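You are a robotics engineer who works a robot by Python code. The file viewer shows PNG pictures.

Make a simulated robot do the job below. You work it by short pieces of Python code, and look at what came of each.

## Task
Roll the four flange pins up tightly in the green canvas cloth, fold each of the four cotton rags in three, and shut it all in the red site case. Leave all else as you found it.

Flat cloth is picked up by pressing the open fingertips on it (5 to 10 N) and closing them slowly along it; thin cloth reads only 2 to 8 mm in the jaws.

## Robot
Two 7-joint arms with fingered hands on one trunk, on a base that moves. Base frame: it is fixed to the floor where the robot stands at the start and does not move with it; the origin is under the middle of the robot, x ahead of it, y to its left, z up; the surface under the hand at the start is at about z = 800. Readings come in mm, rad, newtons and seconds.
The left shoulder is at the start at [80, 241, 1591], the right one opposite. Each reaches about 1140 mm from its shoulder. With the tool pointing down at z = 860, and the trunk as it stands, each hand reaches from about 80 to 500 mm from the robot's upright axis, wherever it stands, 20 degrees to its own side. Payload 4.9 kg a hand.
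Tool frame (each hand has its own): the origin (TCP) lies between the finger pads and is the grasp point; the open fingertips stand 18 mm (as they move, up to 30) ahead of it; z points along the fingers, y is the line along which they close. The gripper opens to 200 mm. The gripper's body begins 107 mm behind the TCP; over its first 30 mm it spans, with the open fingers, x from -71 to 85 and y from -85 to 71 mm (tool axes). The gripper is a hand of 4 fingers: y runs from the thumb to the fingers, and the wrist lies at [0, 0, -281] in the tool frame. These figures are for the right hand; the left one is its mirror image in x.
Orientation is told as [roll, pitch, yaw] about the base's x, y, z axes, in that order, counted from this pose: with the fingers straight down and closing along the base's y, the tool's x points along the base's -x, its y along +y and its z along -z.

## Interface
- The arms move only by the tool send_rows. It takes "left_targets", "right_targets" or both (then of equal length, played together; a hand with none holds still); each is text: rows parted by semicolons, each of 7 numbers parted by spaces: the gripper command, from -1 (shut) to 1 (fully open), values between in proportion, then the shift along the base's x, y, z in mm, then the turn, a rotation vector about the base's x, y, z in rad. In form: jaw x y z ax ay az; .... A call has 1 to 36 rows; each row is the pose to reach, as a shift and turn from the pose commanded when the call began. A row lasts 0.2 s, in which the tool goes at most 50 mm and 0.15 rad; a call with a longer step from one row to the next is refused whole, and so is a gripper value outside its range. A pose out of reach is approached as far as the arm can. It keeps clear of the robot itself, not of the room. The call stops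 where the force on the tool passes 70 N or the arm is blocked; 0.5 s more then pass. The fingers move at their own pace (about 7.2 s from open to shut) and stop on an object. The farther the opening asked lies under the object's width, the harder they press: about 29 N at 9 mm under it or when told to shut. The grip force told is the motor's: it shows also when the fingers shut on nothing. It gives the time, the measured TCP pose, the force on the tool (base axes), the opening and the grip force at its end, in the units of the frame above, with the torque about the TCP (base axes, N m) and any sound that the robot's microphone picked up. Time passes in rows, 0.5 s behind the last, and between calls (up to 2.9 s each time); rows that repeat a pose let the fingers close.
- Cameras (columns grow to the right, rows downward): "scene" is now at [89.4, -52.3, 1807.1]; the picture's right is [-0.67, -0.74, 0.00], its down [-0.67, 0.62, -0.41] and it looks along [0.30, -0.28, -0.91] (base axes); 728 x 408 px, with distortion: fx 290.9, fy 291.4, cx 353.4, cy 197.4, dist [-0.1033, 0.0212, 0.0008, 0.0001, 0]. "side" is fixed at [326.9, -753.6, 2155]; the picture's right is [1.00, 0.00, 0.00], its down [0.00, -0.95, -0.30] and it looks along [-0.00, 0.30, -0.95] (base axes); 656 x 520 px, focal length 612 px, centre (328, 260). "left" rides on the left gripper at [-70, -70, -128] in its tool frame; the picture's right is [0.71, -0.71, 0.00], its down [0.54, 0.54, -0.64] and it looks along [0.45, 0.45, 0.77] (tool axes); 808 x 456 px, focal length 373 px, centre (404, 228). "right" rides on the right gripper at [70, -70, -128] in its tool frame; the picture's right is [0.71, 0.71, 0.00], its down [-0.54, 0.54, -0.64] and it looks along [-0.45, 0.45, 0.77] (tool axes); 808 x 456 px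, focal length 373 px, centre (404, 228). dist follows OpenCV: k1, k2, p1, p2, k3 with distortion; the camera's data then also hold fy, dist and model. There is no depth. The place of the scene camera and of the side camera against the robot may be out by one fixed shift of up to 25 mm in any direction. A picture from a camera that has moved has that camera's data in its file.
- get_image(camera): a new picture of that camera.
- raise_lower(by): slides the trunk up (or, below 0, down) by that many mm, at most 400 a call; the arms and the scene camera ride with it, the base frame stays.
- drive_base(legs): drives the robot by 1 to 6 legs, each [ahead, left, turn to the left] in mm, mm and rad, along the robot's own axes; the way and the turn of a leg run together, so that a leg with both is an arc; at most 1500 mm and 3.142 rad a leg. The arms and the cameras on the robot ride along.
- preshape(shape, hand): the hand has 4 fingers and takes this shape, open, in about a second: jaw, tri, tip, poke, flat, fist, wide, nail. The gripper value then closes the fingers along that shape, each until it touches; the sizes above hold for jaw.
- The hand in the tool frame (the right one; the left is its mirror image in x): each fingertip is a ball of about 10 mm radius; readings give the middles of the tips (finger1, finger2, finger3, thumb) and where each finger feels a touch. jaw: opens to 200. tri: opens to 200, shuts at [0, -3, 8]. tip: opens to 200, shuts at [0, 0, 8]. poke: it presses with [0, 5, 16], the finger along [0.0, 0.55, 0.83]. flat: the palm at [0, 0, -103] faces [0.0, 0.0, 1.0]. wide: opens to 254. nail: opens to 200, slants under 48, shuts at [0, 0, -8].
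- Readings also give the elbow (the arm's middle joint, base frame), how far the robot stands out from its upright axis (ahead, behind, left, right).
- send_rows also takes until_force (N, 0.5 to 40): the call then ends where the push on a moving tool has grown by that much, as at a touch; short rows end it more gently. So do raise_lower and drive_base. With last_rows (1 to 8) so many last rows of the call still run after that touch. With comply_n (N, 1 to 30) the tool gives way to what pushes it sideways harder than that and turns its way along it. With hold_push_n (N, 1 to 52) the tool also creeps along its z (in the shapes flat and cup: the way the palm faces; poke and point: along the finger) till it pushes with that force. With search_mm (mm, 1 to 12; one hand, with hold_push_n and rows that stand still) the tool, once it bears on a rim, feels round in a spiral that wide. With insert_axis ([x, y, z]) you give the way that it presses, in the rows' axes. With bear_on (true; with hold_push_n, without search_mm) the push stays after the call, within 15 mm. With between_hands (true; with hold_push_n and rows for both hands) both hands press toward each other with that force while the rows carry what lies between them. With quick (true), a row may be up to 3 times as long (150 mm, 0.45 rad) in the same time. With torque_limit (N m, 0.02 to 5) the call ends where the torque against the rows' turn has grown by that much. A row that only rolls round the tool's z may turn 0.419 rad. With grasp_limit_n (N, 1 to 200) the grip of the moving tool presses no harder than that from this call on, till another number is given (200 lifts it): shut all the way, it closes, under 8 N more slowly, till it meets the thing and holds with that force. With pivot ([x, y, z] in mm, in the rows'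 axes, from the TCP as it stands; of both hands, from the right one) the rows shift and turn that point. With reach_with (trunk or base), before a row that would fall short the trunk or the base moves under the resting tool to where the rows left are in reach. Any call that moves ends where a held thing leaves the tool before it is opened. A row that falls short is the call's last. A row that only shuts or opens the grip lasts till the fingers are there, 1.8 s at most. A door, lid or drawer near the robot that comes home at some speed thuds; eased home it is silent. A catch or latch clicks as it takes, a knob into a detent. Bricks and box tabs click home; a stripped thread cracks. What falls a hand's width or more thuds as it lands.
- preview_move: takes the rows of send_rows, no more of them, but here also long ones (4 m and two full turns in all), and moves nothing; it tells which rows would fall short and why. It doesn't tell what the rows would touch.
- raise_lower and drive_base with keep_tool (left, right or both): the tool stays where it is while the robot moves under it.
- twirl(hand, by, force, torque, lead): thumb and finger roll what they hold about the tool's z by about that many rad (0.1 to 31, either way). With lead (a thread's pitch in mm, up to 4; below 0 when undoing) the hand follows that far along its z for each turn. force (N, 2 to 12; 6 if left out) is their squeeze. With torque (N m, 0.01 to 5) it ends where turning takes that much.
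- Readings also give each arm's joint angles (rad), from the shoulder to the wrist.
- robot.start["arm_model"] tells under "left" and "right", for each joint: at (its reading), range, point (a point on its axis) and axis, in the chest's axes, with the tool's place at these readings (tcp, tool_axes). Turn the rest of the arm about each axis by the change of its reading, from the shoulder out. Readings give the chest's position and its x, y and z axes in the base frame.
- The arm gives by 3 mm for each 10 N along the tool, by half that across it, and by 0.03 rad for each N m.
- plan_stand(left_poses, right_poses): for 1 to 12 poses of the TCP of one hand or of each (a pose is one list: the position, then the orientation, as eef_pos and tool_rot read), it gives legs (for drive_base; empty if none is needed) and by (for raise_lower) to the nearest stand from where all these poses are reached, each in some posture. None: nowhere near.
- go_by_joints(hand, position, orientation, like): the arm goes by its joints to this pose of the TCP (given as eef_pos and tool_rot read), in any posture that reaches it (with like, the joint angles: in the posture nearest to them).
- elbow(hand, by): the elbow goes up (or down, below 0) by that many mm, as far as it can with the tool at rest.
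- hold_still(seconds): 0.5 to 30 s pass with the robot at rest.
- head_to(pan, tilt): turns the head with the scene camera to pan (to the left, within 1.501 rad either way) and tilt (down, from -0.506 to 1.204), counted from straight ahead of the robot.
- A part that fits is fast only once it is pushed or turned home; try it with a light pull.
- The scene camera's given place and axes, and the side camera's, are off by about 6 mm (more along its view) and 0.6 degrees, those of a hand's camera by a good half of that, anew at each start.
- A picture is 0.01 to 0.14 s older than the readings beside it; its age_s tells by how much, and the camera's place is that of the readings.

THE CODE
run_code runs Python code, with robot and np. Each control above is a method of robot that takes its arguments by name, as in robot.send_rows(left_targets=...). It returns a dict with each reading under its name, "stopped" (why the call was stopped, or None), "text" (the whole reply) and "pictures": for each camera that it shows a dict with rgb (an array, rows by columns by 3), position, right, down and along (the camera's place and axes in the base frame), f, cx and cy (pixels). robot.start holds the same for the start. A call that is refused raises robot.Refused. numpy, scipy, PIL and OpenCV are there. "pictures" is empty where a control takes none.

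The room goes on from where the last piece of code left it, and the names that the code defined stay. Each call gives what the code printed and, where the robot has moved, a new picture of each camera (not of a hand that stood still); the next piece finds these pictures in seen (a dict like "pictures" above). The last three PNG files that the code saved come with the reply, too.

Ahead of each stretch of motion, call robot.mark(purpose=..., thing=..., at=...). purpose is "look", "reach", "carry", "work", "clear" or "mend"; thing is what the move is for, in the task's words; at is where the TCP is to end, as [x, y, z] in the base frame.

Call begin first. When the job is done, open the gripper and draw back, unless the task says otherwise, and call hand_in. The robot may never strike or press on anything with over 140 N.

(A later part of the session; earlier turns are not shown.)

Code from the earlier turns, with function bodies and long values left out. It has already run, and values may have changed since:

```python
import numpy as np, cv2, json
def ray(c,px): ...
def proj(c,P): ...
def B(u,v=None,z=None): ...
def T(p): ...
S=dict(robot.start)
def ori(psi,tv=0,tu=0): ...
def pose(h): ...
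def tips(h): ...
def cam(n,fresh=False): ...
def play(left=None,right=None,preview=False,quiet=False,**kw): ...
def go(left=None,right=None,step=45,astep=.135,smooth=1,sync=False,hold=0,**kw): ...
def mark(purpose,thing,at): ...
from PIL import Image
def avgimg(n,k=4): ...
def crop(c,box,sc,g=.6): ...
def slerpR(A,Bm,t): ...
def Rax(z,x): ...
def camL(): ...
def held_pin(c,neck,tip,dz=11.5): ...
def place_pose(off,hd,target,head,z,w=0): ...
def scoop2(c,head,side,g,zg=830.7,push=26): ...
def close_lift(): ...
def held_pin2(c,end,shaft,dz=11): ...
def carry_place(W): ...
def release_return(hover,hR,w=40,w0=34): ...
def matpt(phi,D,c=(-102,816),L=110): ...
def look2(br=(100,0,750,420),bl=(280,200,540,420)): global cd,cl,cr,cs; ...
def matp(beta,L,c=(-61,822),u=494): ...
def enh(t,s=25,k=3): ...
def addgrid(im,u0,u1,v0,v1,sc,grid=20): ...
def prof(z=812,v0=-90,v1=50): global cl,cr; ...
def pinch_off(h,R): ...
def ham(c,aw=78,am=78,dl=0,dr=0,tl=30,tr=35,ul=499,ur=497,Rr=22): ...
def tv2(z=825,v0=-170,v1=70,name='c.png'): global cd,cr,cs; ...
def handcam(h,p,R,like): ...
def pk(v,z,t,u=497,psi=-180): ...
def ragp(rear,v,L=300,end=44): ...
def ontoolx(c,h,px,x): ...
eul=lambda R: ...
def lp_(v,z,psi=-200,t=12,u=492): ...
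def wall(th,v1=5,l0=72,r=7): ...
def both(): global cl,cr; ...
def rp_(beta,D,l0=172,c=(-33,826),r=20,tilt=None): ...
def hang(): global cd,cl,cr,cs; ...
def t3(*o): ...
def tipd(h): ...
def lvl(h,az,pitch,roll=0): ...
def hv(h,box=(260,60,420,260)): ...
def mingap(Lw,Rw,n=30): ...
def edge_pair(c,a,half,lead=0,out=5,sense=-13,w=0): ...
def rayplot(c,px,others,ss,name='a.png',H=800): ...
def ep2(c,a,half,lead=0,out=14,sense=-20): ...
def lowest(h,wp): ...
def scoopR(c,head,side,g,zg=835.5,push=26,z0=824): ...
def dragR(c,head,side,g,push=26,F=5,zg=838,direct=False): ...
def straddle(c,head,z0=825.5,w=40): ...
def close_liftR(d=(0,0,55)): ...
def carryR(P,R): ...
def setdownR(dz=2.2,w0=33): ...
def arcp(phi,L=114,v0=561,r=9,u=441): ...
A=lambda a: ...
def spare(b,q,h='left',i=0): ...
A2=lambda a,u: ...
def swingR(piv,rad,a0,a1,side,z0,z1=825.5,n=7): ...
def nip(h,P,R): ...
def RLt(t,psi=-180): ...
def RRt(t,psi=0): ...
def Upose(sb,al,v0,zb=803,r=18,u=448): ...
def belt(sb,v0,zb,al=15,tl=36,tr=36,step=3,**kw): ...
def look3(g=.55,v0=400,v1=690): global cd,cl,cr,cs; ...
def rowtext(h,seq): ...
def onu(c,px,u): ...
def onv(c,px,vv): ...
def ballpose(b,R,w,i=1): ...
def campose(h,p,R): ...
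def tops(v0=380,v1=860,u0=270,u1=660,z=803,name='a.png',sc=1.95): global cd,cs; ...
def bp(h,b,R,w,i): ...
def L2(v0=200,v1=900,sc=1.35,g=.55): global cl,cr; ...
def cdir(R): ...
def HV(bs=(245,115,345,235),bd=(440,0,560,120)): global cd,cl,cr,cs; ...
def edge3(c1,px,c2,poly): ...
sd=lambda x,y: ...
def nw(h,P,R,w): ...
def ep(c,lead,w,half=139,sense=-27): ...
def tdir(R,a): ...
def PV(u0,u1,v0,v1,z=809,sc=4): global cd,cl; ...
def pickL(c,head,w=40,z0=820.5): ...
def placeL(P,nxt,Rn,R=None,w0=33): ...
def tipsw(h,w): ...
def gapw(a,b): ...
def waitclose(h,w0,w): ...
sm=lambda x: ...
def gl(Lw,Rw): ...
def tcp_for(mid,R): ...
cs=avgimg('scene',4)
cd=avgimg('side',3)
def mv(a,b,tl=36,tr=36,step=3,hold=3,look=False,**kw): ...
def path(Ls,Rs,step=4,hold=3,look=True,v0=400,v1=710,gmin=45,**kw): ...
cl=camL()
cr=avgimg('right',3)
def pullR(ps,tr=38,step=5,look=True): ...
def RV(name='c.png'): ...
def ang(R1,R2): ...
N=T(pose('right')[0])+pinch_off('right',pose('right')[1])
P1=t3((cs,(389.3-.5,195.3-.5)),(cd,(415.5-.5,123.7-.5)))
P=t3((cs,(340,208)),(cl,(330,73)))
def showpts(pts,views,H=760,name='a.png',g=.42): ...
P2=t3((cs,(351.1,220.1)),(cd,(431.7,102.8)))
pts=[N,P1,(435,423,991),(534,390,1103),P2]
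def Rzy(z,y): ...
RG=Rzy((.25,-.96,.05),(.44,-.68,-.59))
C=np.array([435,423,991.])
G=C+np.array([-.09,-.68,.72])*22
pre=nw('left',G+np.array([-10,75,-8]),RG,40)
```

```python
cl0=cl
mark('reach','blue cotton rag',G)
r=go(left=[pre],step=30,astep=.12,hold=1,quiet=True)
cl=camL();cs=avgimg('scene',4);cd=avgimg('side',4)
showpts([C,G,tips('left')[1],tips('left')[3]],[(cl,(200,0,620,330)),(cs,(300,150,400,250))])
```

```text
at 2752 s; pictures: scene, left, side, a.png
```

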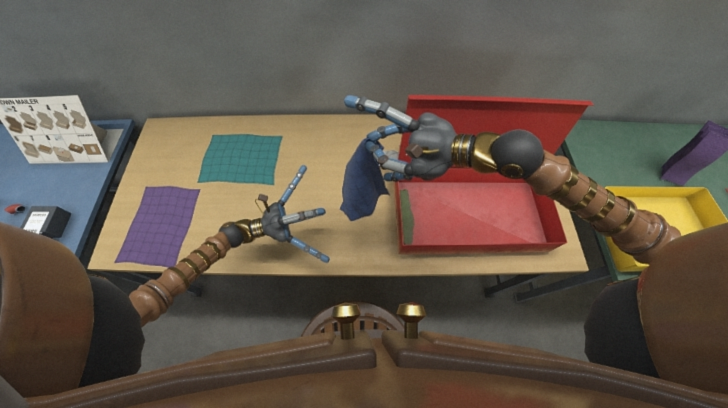

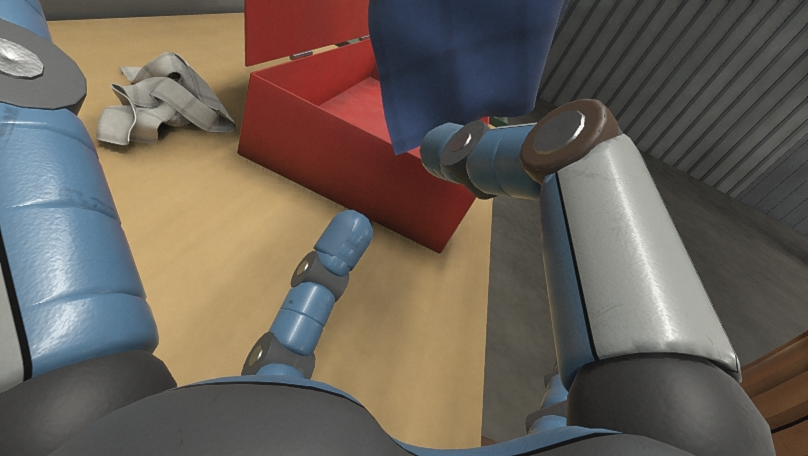

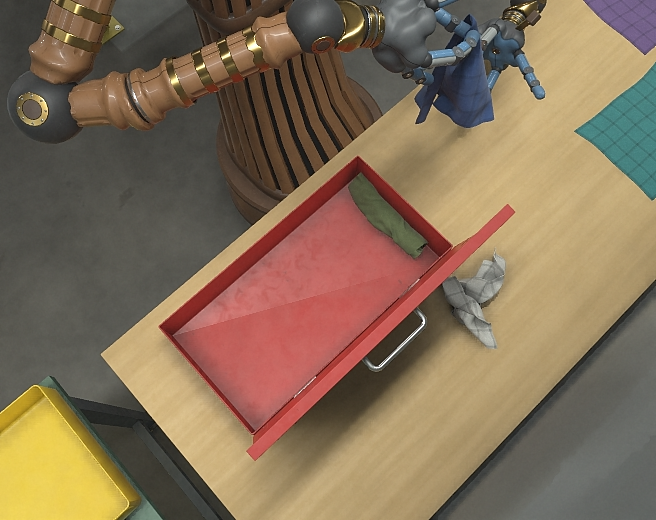

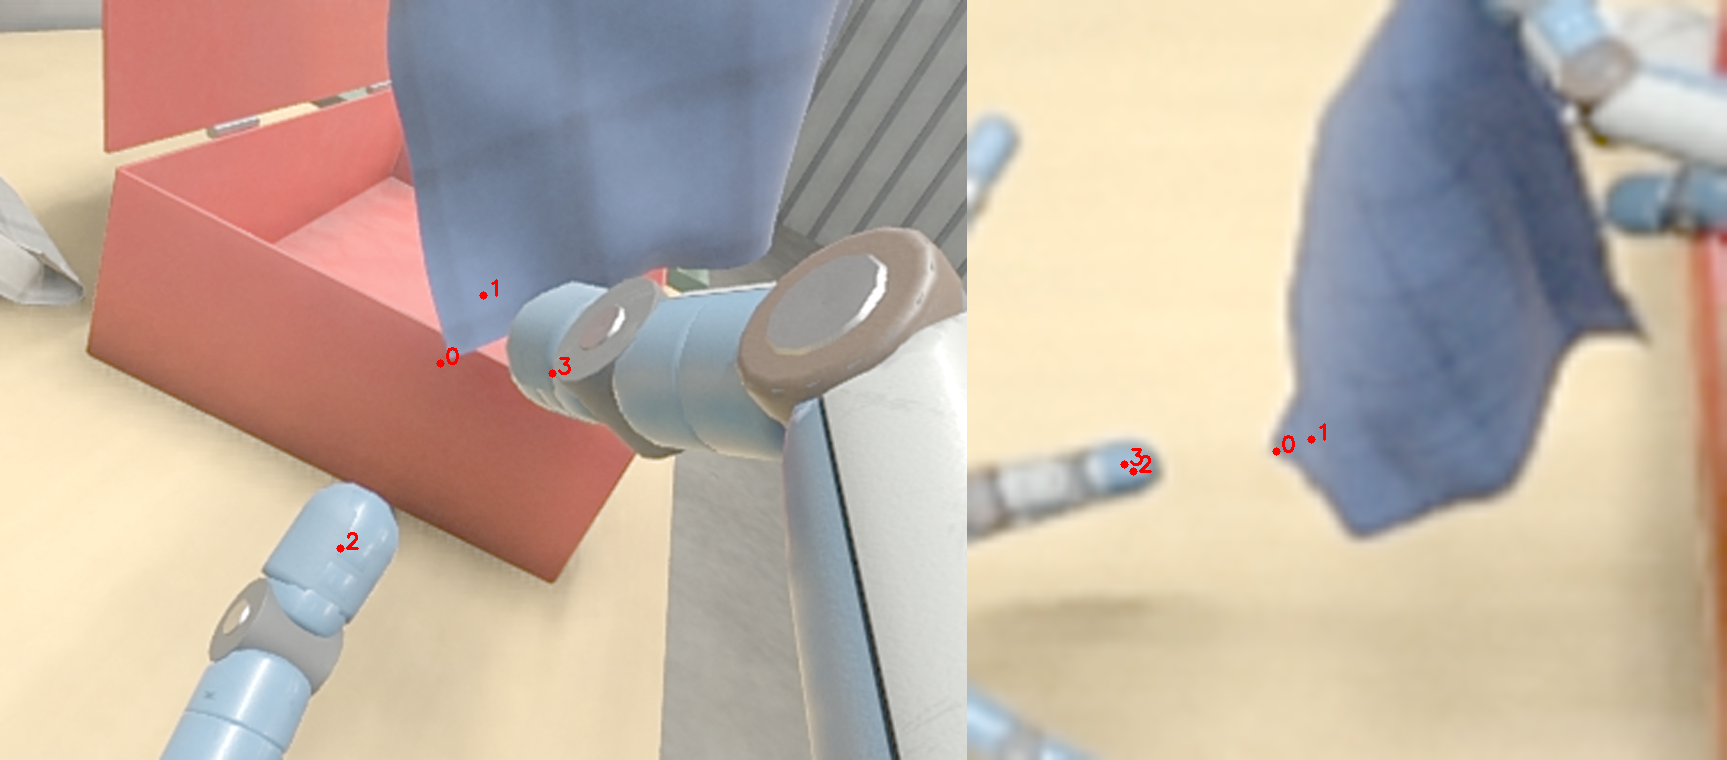

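```python
G2=G+np.array([0,-2,0.])
r=go(left=[nw('left',G2+np.array([0,22,-10]),RG,40),nw('left',G2,RG,40)],step=18,quiet=True)
p=nw('left',G2,RG,0)
r=play(left=[p]*8,grasp_limit_n=15,quiet=True)
print(tipd('left'),S['left_width'],S['left_grasp_force'])
cl=camL();cs=avgimg('scene',4)
showpts([C,G],[(cl,(200,0,620,330)),(cs,(300,150,400,250))])
```

```text
16.1 0.0 14.9
at 2759 s; pictures: scene, left, side, a.png
```

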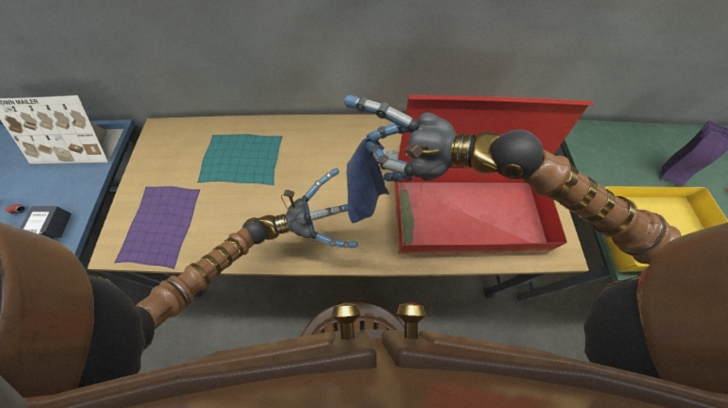

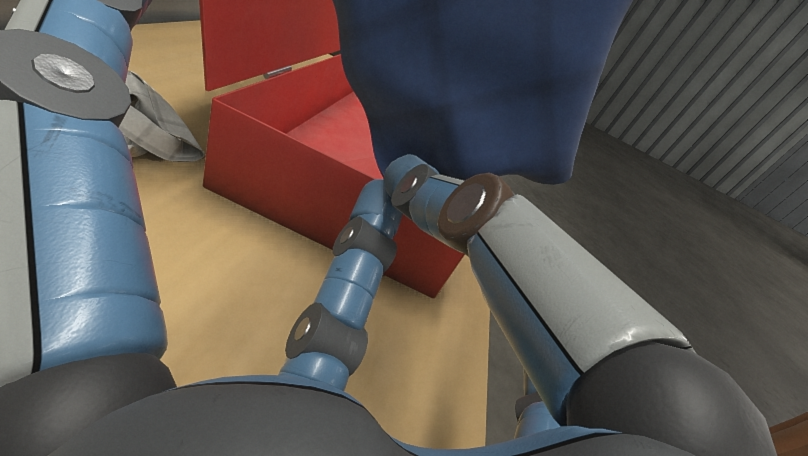

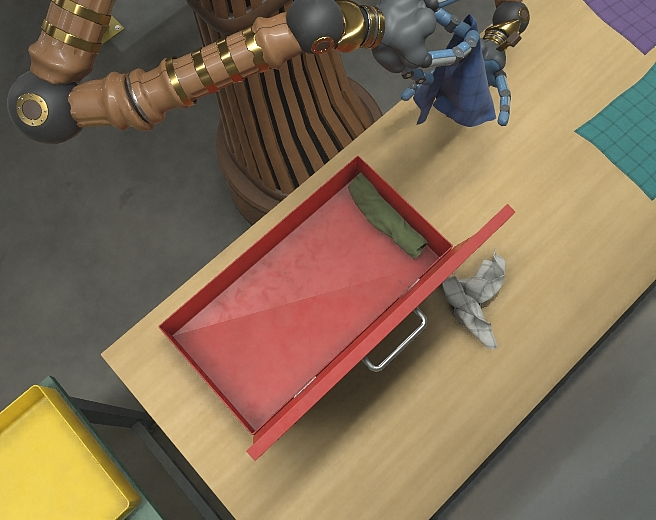

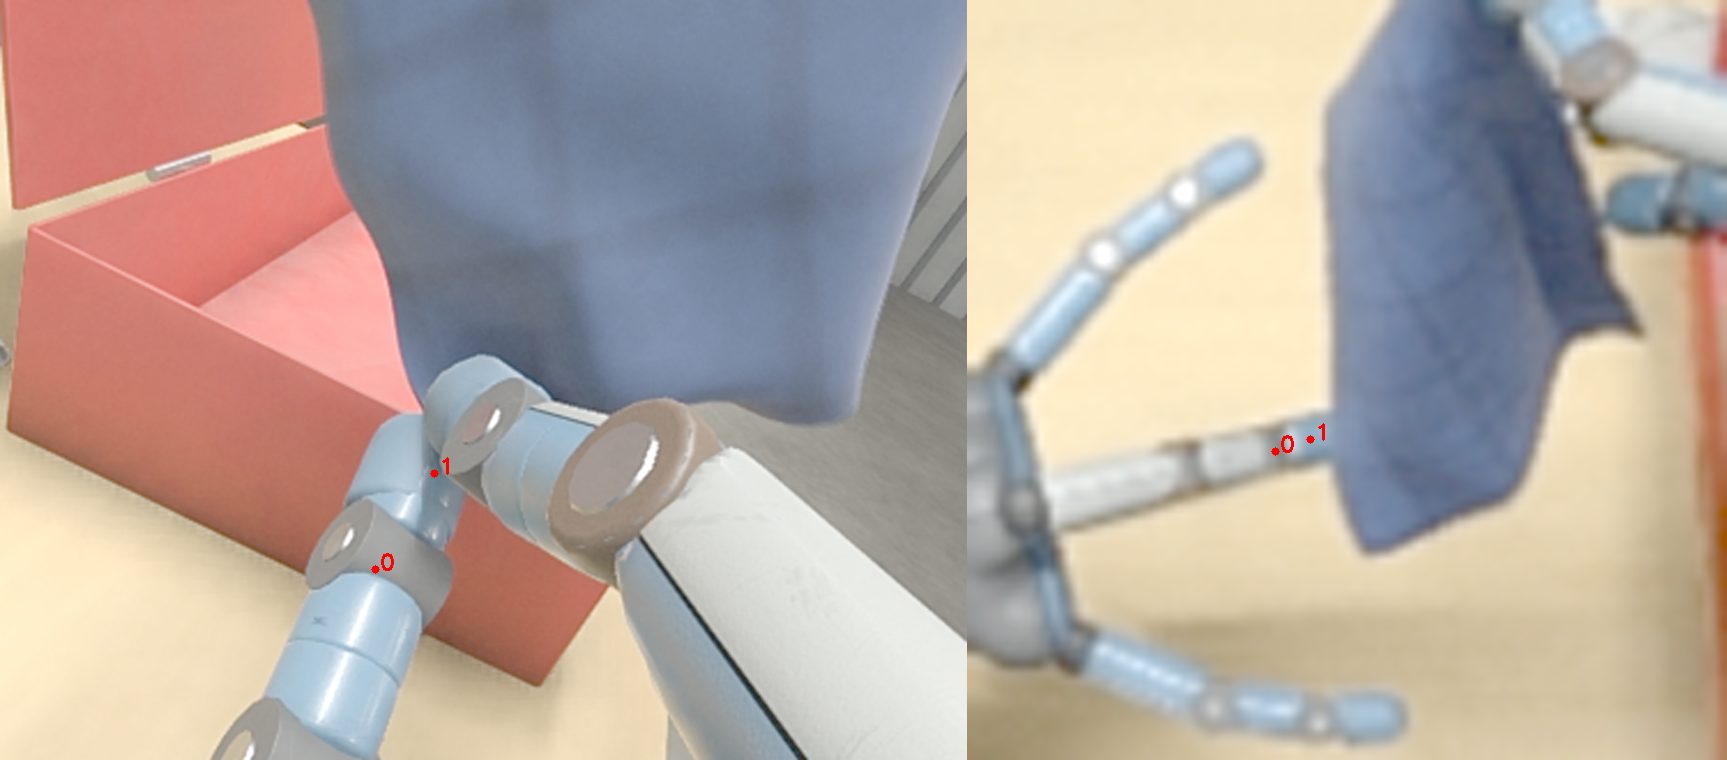

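```python
RR2=lvl('right',25,60,95);RL=lvl('left',20,6)
print(ang(pose('right')[1],RR2),cdir(RR2),tdir(RR2,[0,0,100]).round())
Lw=[(T(pose('left')[0])+np.array([-5,70,10]),slerpR(pose('left')[1],RL,.3),20),(np.array([420,570,1100.]),RL,32)]
Rw=[(np.array([440,335,1320.]),slerpR(pose('right')[1],RR2,.4),0),(np.array([440,330,1320.]),RR2,0)]
print(min(mingap(Lw,Rw)))
r=go(left=Lw,right=Rw,sync=True,preview=True)
if 'every row' in r['text']:
    mark('mend','blue cotton rag',(440,330,1320))
    r=go(left=Lw,right=Rw,sync=True,step=30,astep=.11,hold=4,quiet=True)
    HV(bs=(319,117,419,237),bd=(383,10,523,150))
```

```text
100.0 [-44. -75. -50.] [ 21.  45. -87.]
(207, 313)
right hand would fall short: row 3, 4, 5, 6, 7, 8, 9, 10, 11, 12, 13, 14, 15 (row 3: joint 4 at its end (1 is at the shoulder); short by 1.0 mm and 0.105 rad; another posture of the arm reaches the last pose; with reach_with the robot looks for a place from which the rows are in reach)
left fingertips at the last pose, as now bent (base frame): [[695.0, 67.0, 1216.0], [704.0, 70.0, 1099.0], [706.0, 89.0, 985.0], [691.0, 77.0, 1099.0]]
right fingertips at the last pose, as now bent (base frame): [[572.0, -205.0, 1310.0], [539.0, -102.0, 1307.0], [519.0, 18.0, 1319.0], [550.0, -93.0, 1317.0]]
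at 2759 s; pictures: scene, side
```

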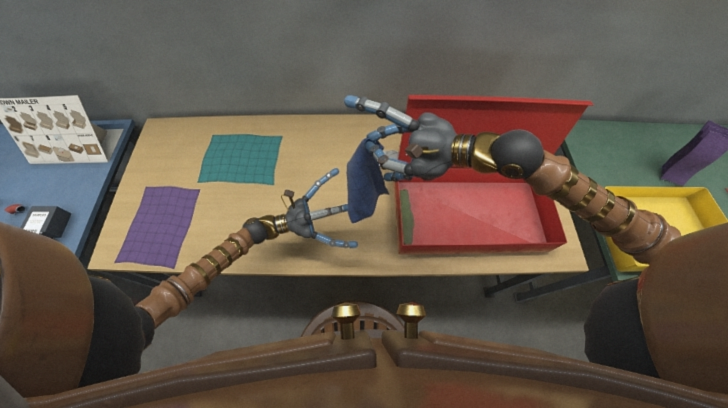

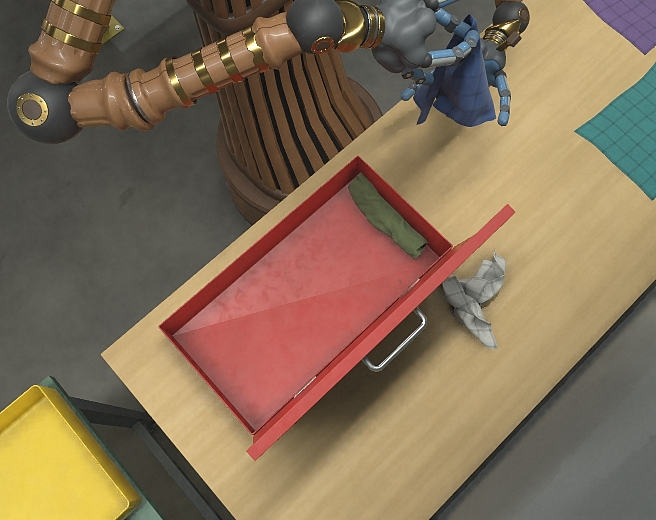

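```python
import io,contextlib
def pv(**k):
    with contextlib.redirect_stdout(io.StringIO()):
        r=go(preview=True,**k)
    t=r['text'];return 'OK' if 'every row is in reach' in t else t.split('\n')[0][:260]
print(S['right_joint angles'],S["right joints allow a turn about the tool's z of"])
for P in [(480,390,1290),(500,400,1280),(520,400,1260),(540,400,1260)]:
    Rw=[((np.array(P)+[440,340,1320.])/2,slerpR(pose('right')[1],RR2,.3),0),(np.array(P,float),RR2,0)]
    print(P,pv(right=Rw))
```

```text
[1.447, 1.045, -1.93, 2.541, 0.993, -0.688, 1.555] [1.92, -6.283]
(480, 390, 1290) right hand would fall short: row 15 (row 15: joint 6, 7 at its end (1 is at the shoulder); short by 2.0 mm and 0.07 rad; another posture of the arm reaches the last pose; with reach_with the robot looks for a place from which the rows are in reach)
(500, 400, 1280) OK
(520, 400, 1260) OK
(540, 400, 1260) OK
at 2759 s; pictures: scene, side
```

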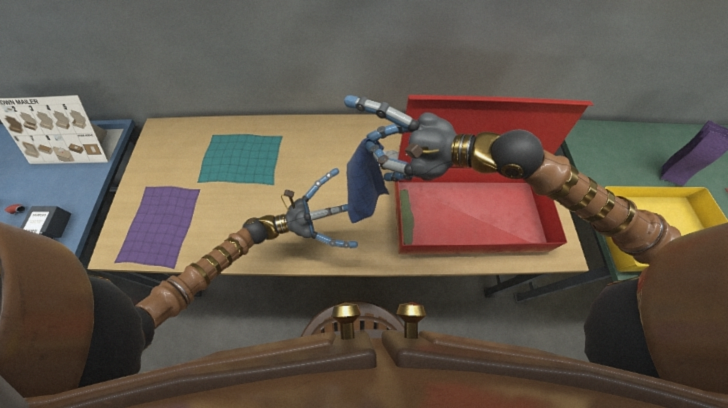

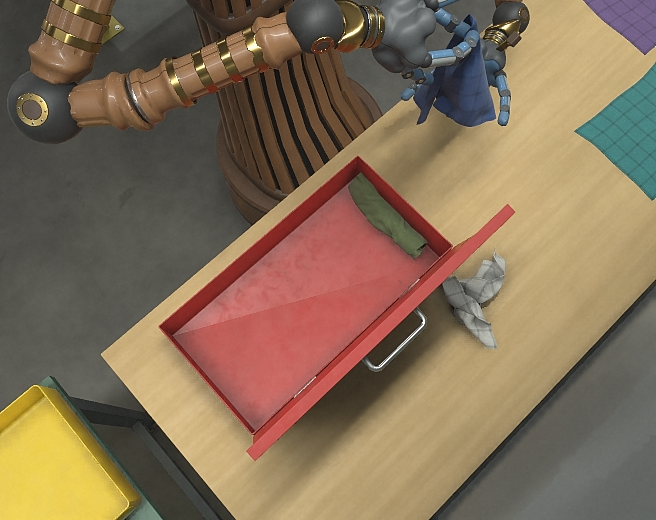

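```python
P=np.array([510,395,1270.])
Lw=[(T(pose('left')[0])+np.array([10,110,20]),slerpR(pose('left')[1],RL,.4),20),(np.array([450,630,1060.]),RL,32)]
Rw=[((P+[440,340,1320.])/2,slerpR(pose('right')[1],RR2,.3),0),(P,RR2,0)]
g=min(mingap(Lw,Rw));s=pv(left=Lw,right=Rw,sync=True);print(g,s)
def HV2(P):
    a=proj(cam('scene',True),B(np.array(P,float))[None])[0];b=proj(cam('side',True),B(np.array(P,float))[None])[0]
    global BS,BD
    BS=(int(a[0])-55,int(a[1])-65,int(a[0])+55,int(a[1])+55);y0=max(0,int(b[1])-75);BD=(int(b[0])-70,y0,int(b[0])+70,y0+140);print(BS,BD)
    HV(bs=BS,bd=BD)
if s=='OK' and g[0]>45:
    mark('mend','blue cotton rag',P)
    r=go(left=Lw,right=Rw,sync=True,step=30,astep=.11,hold=4,quiet=True)
    HV2(P-[0,0,170])
```

```text
(187, 308) OK
(294, 105, 404, 225) (413, 36, 553, 176)
scale 7.0 6.0 tipd 50.6 17.5
at 2767 s; pictures: scene, right, left, side, a.png, b.png
```

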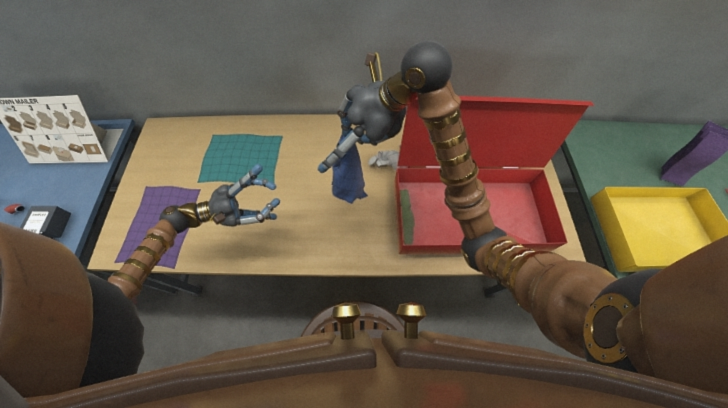

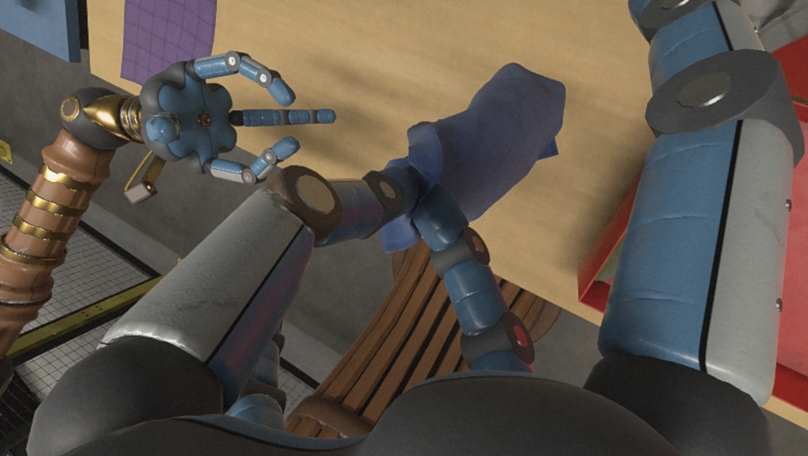

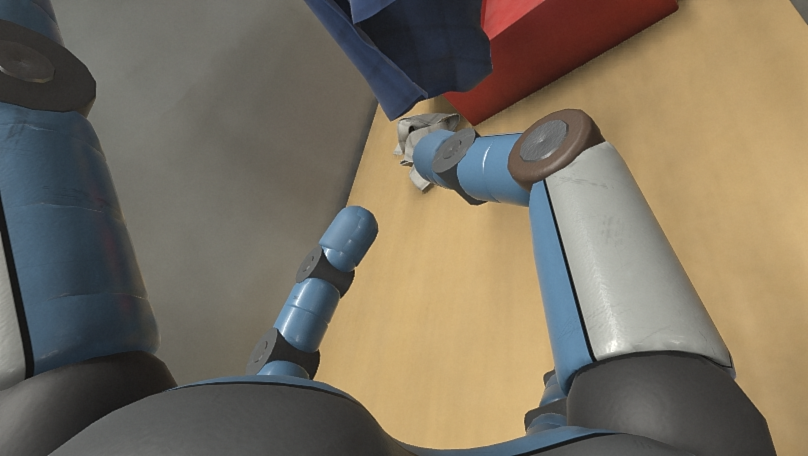

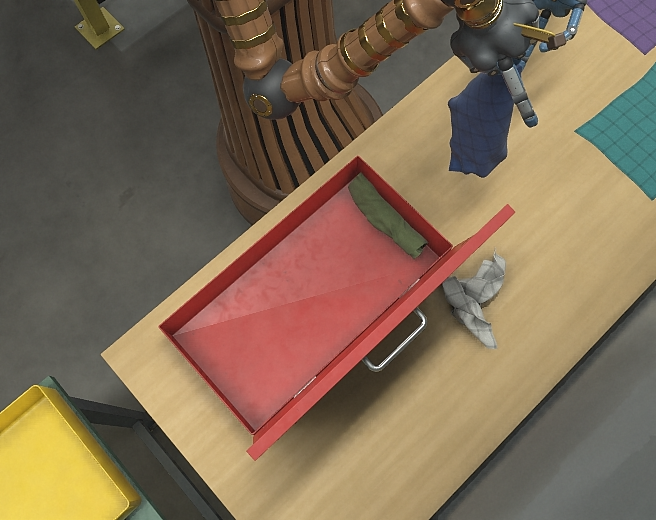

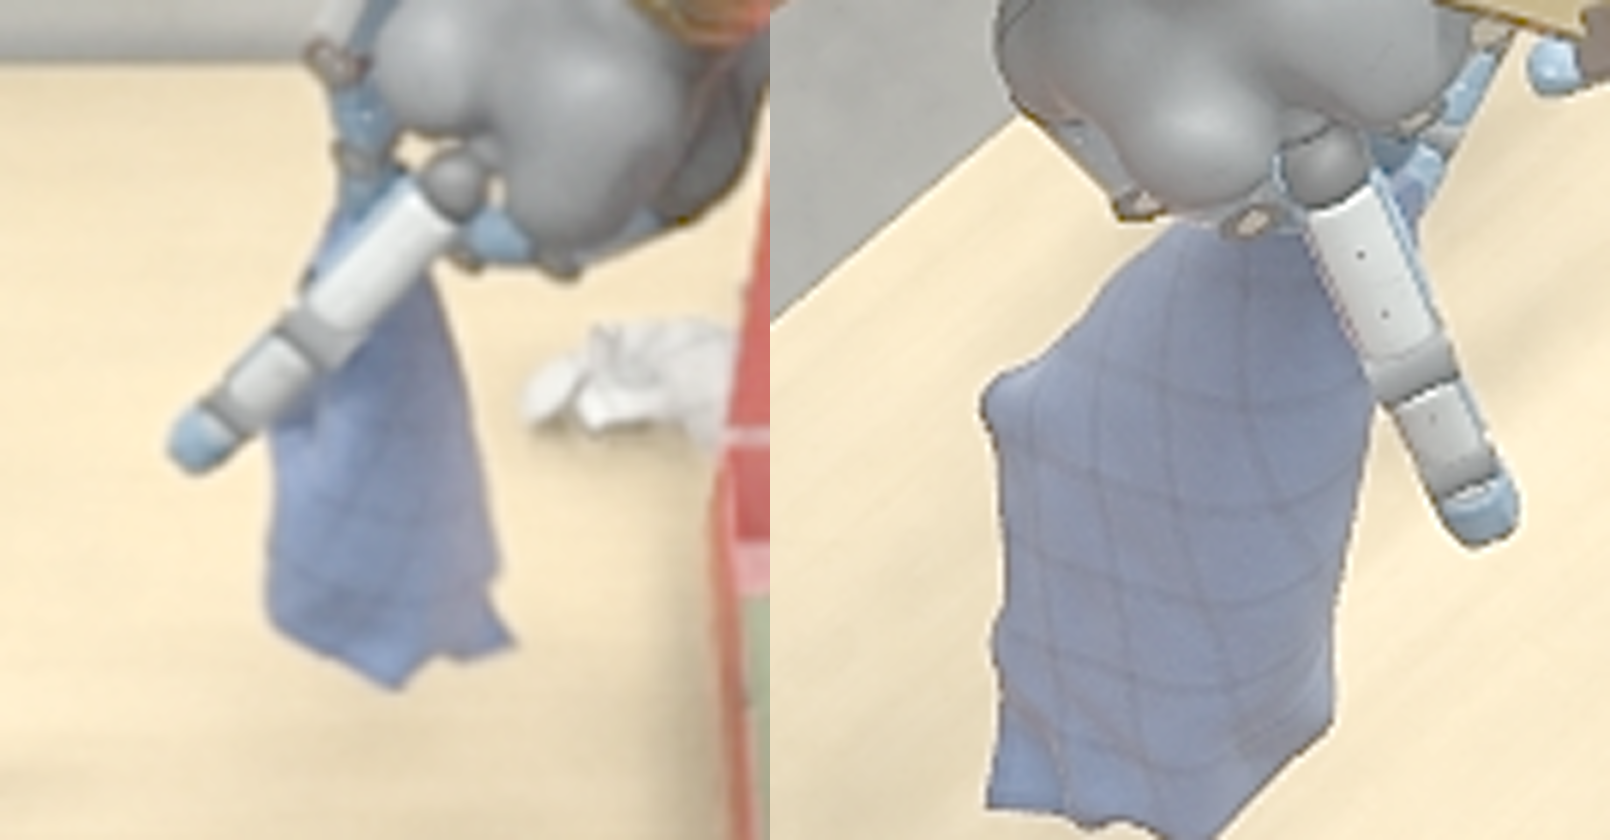

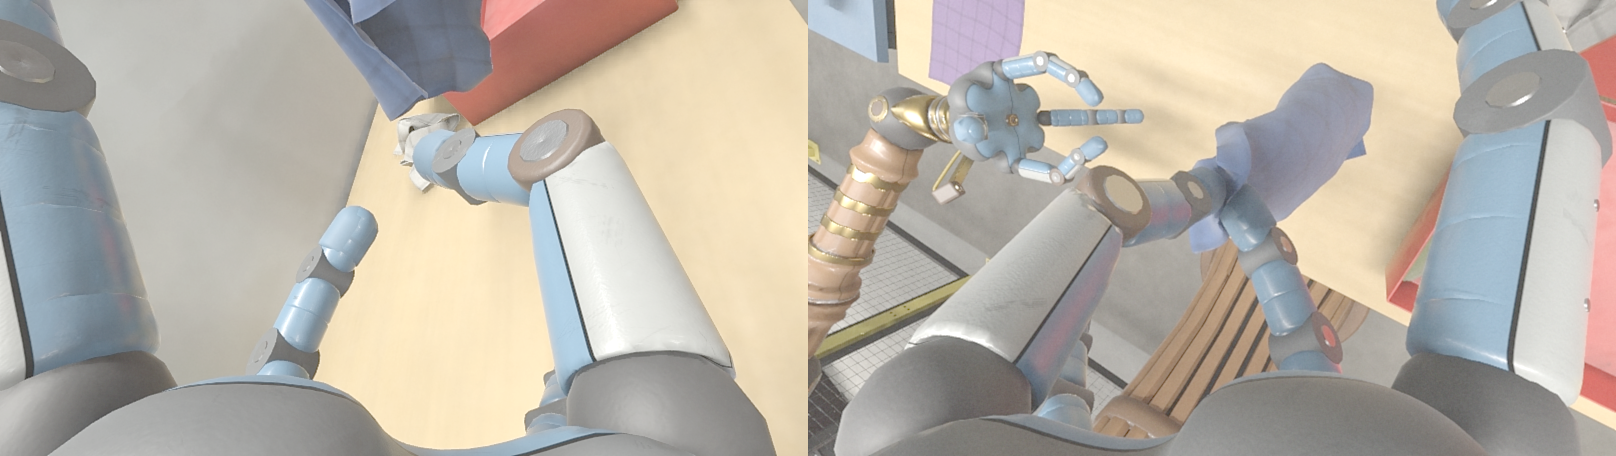

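```python
N=T(pose('right')[0])+pinch_off('right',pose('right')[1]);print(N.round())
for px in [(390,121),(353,24)]:
    o=np.array(cl['position']);d=np.array(ray(cl,px)).ravel()[:3];d/=np.linalg.norm(d)
    print(px,[(s,T(o+d*s).round().tolist(),int(np.linalg.norm(T(o+d*s)-N))) for s in (280,320,360,400,440)])
rayplot(cl,(390,121),[(cs,BS),(cd,(430,60,540,190))],[280,320,360,400,440],H=760)
rayplot(cl,(353,24),[(cs,BS),(cr,(360,40,590,270))],[280,320,360,400,440],H=760,name='c.png')
Image.fromarray(crop(cl,(280,0,520,140),6,.4)).save('b.png')
```

```text
[ 514.  395. 1262.]
(390, 121) [(280, [504.0, 514.0, 1038.0], 254), (320, [526.0, 484.0, 1023.0], 256), (360, [549.0, 455.0, 1008.0], 263), (400, [572.0, 426.0, 993.0], 277), (440, [595.0, 397.0, 978.0], 295)]
(353, 24) [(280, [488.0, 483.0, 1094.0], 191), (320, [509.0, 450.0, 1088.0], 183), (360, [530.0, 416.0, 1081.0], 183), (400, [550.0, 383.0, 1074.0], 192), (440, [571.0, 349.0, 1067.0], 208)]
{280: [504.0, 514.0, 1038.0], 320: [526.0, 484.0, 1023.0], 360: [549.0, 455.0, 1008.0], 400: [572.0, 426.0, 993.0], 440: [595.0, 397.0, 978.0]}
{280: [488.0, 483.0, 1094.0], 320: [509.0, 450.0, 1088.0], 360: [530.0, 416.0, 1081.0], 400: [550.0, 383.0, 1074.0], 440: [571.0, 349.0, 1067.0]}
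at 2767 s; pictures: a.png, c.png, b.png
```

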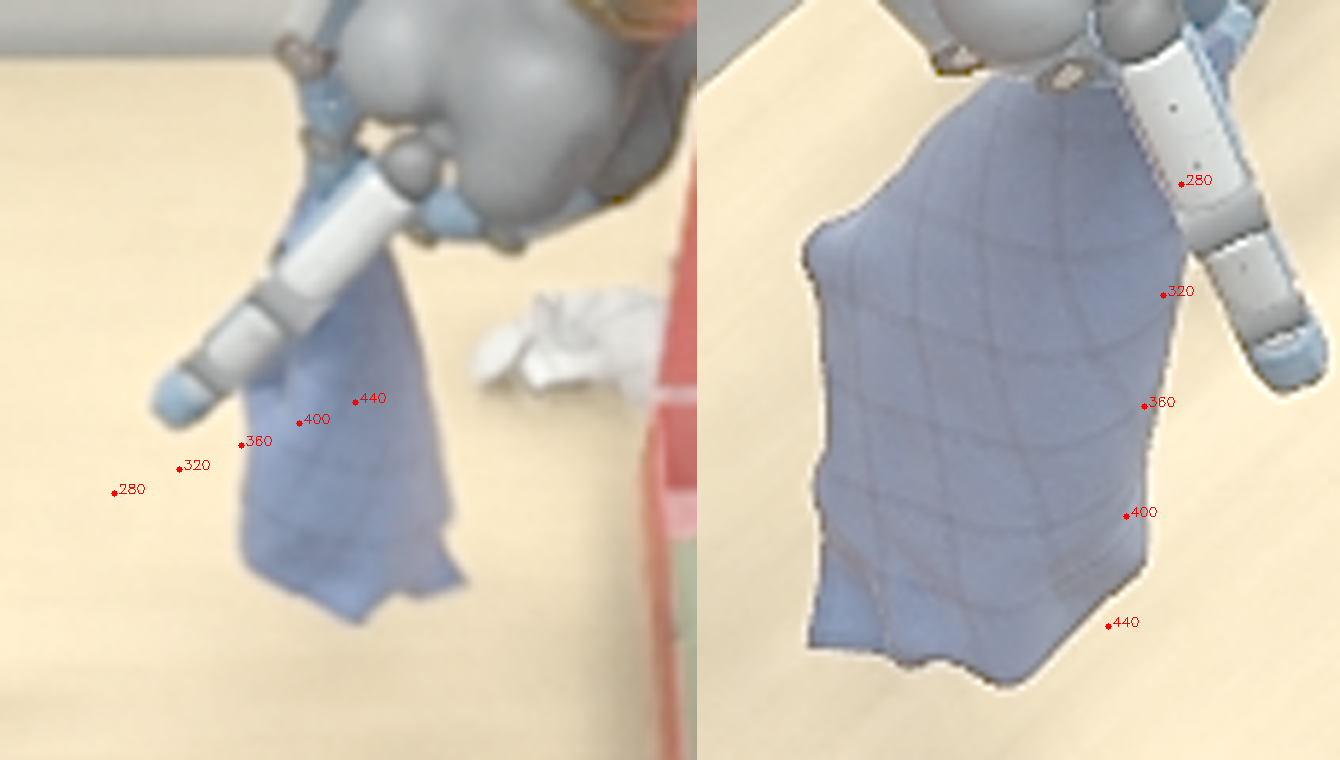

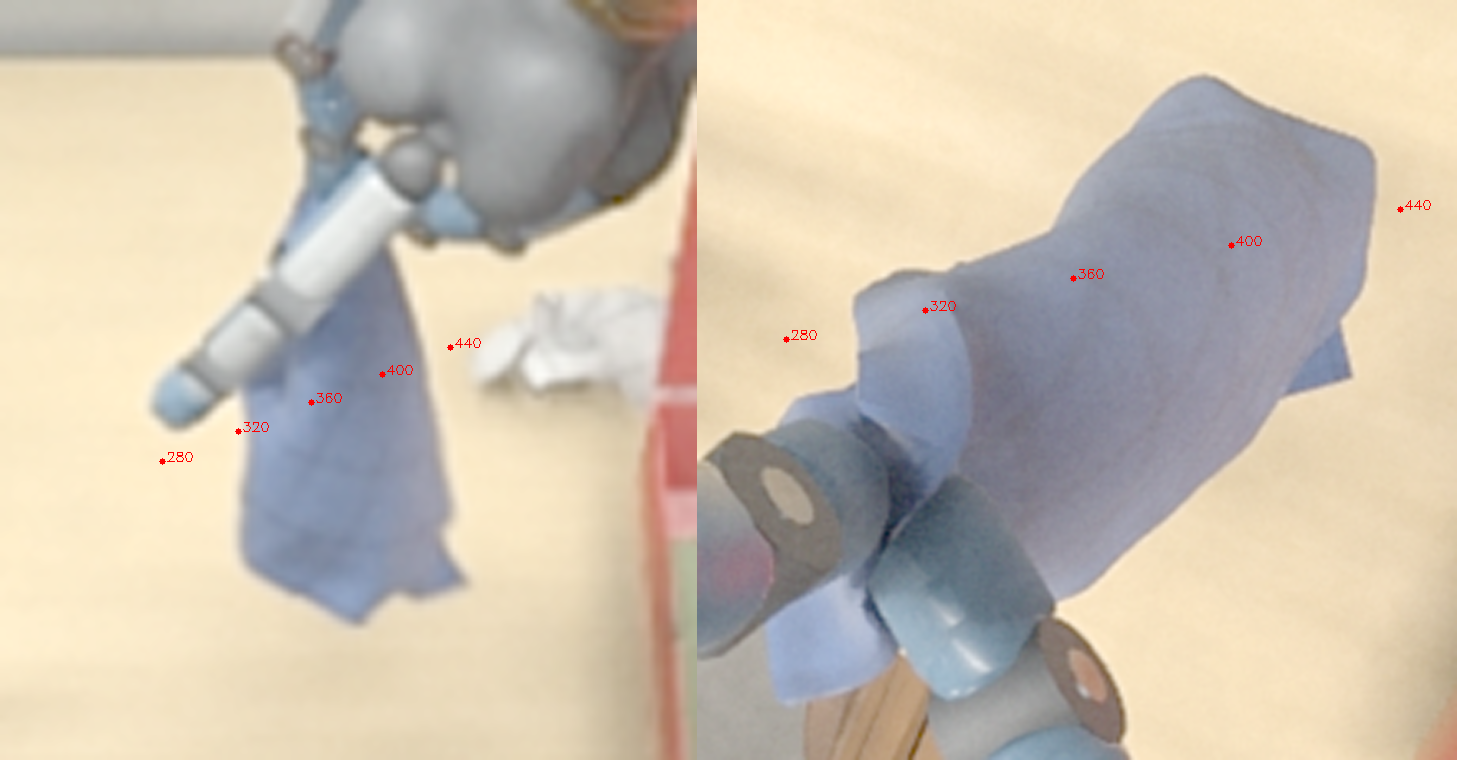

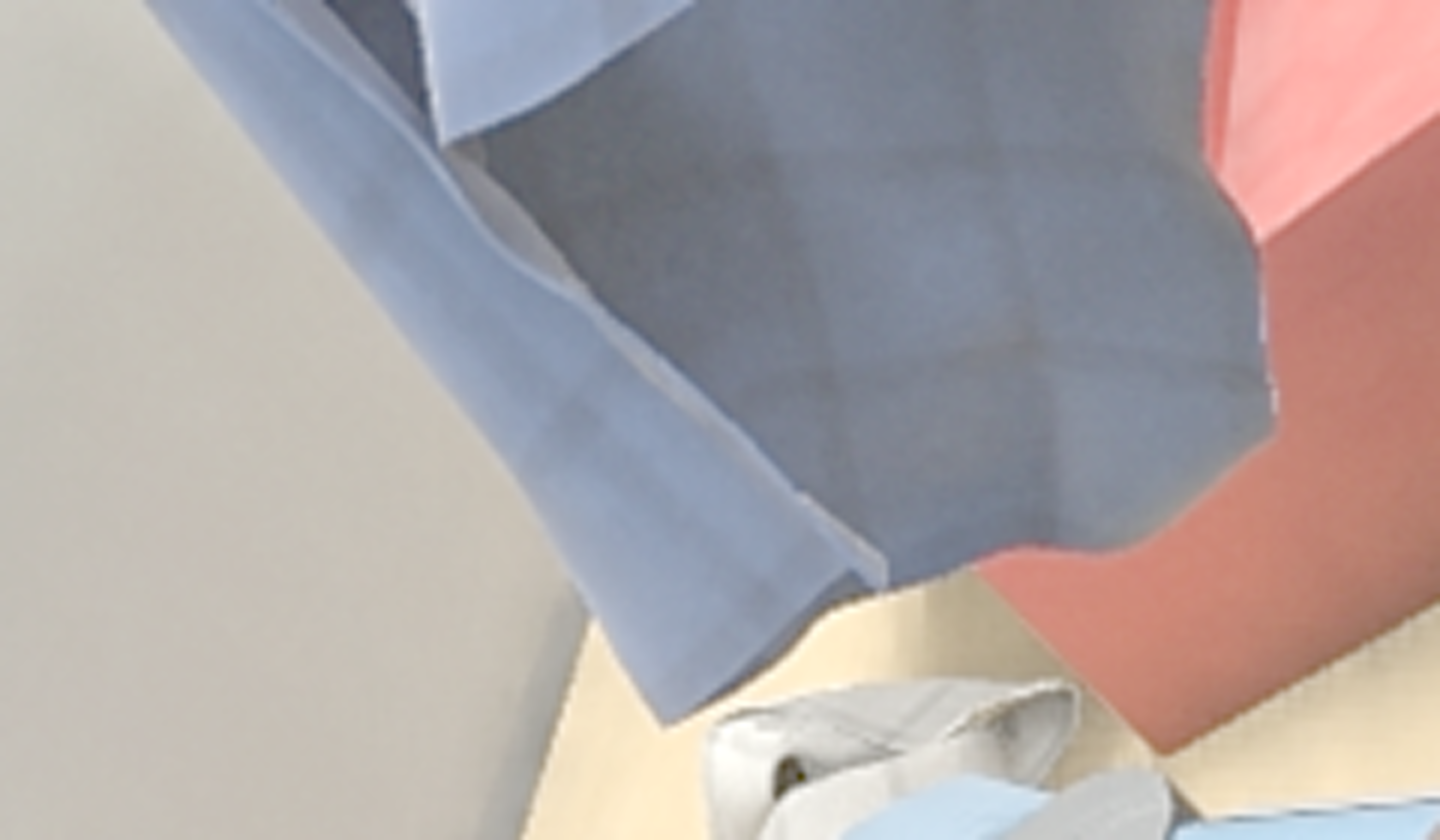

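```python
print(S['right_joint angles'],S["right joints allow a turn about the tool's z of"],T(np.array(S['right_elbow'])))
print({k:[j['range'] for j in robot.start['arm_model']['right']['joints']] for k in ['r']} if 'joints' in robot.start['arm_model']['right'] else robot.start['arm_model']['right'].keys())
for psi in (-205,-220,-232):
  for tv,tu in ((-15,20),(-25,20),(-10,30)):
    R1=ori(psi,tv,tu)
    Rw=[nip('right',(660,600,1190),R1),nip('right',(520,500,1010),R1),nip('right',(350,378,838),R1)]
    print(psi,tv,tu,ang(pose('right')[1],R1),pv(right=Rw)[:150],lowest('right',Rw[-1]))
```

```text
[0.377, 0.419, -0.791, 2.264, 0.686, -1.993, 3.012] [0.0, -6.283] [ 239.4   82.5 1204. ]
dict_keys(['at', 'range', 'point', 'axis', 'slides', 'tcp', 'tool_axes'])
-205 -15 20 9.0 OK [850, 835, 830, 841]
-205 -25 20 15.0 OK [865, 835, 814, 841]
-205 -10 30 4.0 OK [833, 833, 848, 843]
-220 -15 20 14.0 OK [837, 834, 843, 842]
-220 -25 20 18.0 OK [851, 834, 829, 842]
-220 -10 30 14.0 OK [818, 833, 864, 843]
-232 -15 20 24.0 right hand would fall short: row 14, 15, 16, 17, 18, 19, 20 (row 14: joint 1, 7 at its end (1 is at the shoulder); short by 5.0 mm and 0.0 rad; anothe [828, 834, 853, 842]
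-232 -25 20 27.0 right hand would fall short: row 13, 14, 15, 16, 17, 18, 19, 20 (row 13: joint 1, 7 at its end (1 is at the shoulder); short by 20.0 mm and 0.0 rad; a [839, 833, 842, 843]
-232 -10 30 25.0 OK [807, 833, 875, 843]
at 2767 s; pictures: scene, side
```

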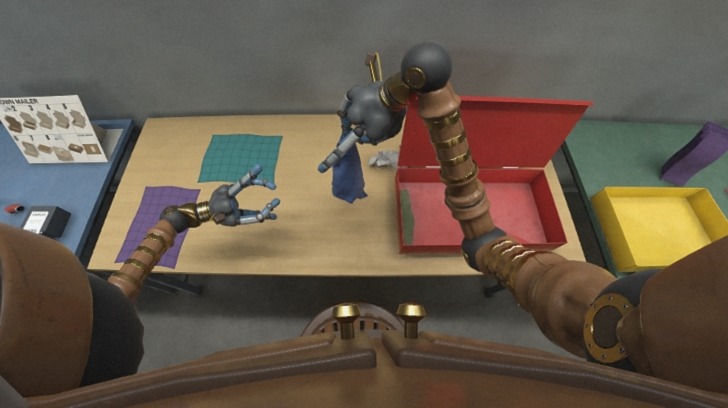

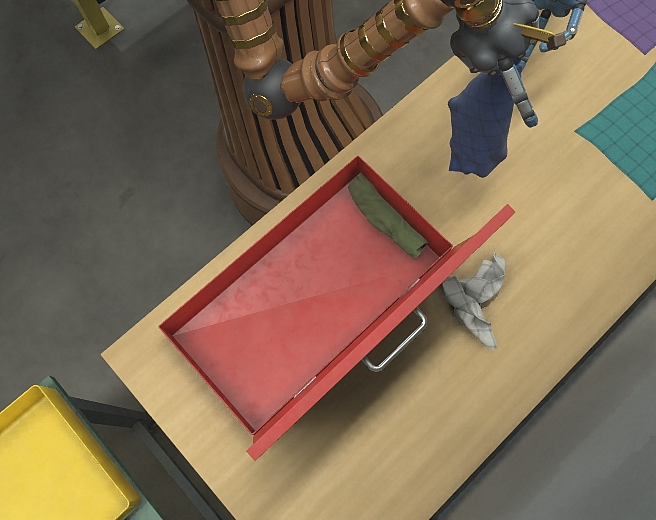

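```python
R1=ori(-220,-18,20);RLw=ori(-135,0,-20)
Lw=[(np.array([400,800,1060.]),slerpR(pose('left')[1],RLw,.8),32),(np.array([390,830,1050.]),RLw,32)]
Rw=[nip('right',(600,500,1240),slerpR(pose('right')[1],R1,.6)),nip('right',(670,600,1175),R1)]
g=min(mingap(Lw,Rw));s=pv(left=Lw,right=Rw,sync=True);print(g,s)
assert g[0]>45 and s=='OK'
mark('carry','blue cotton rag',(350,378,840))
r=go(left=Lw,right=Rw,sync=True,step=28,astep=.11,hold=2,quiet=True)
print(T(np.array(S['right_elbow'])))
r=go(right=[nip('right',(600,550,1115),R1),nip('right',(470,462,975),R1)],step=22,quiet=True)
print(T(np.array(S['right_elbow'])))
L2(250,850,1.55)
```

```text
(163, 334) OK
[ 279.9  279.  1255. ]
[  41.7  137.8 1153. ]
[[407.65262512548804, 810.3070397233785, 1048.2937237662127], [372.12671073006095, 844.3705359829237, 1036.5273467135794]] [[467.90914286507217, 454.4559088249795, 971.1921886090548], [471.87776205882335, 469.5652750588446, 979.1078132657655]] [ 0.3  0.9 -1.9] [-0.5  1.   0.4]
at 2776 s; pictures: scene, right, left, side, a.png, b.png
```

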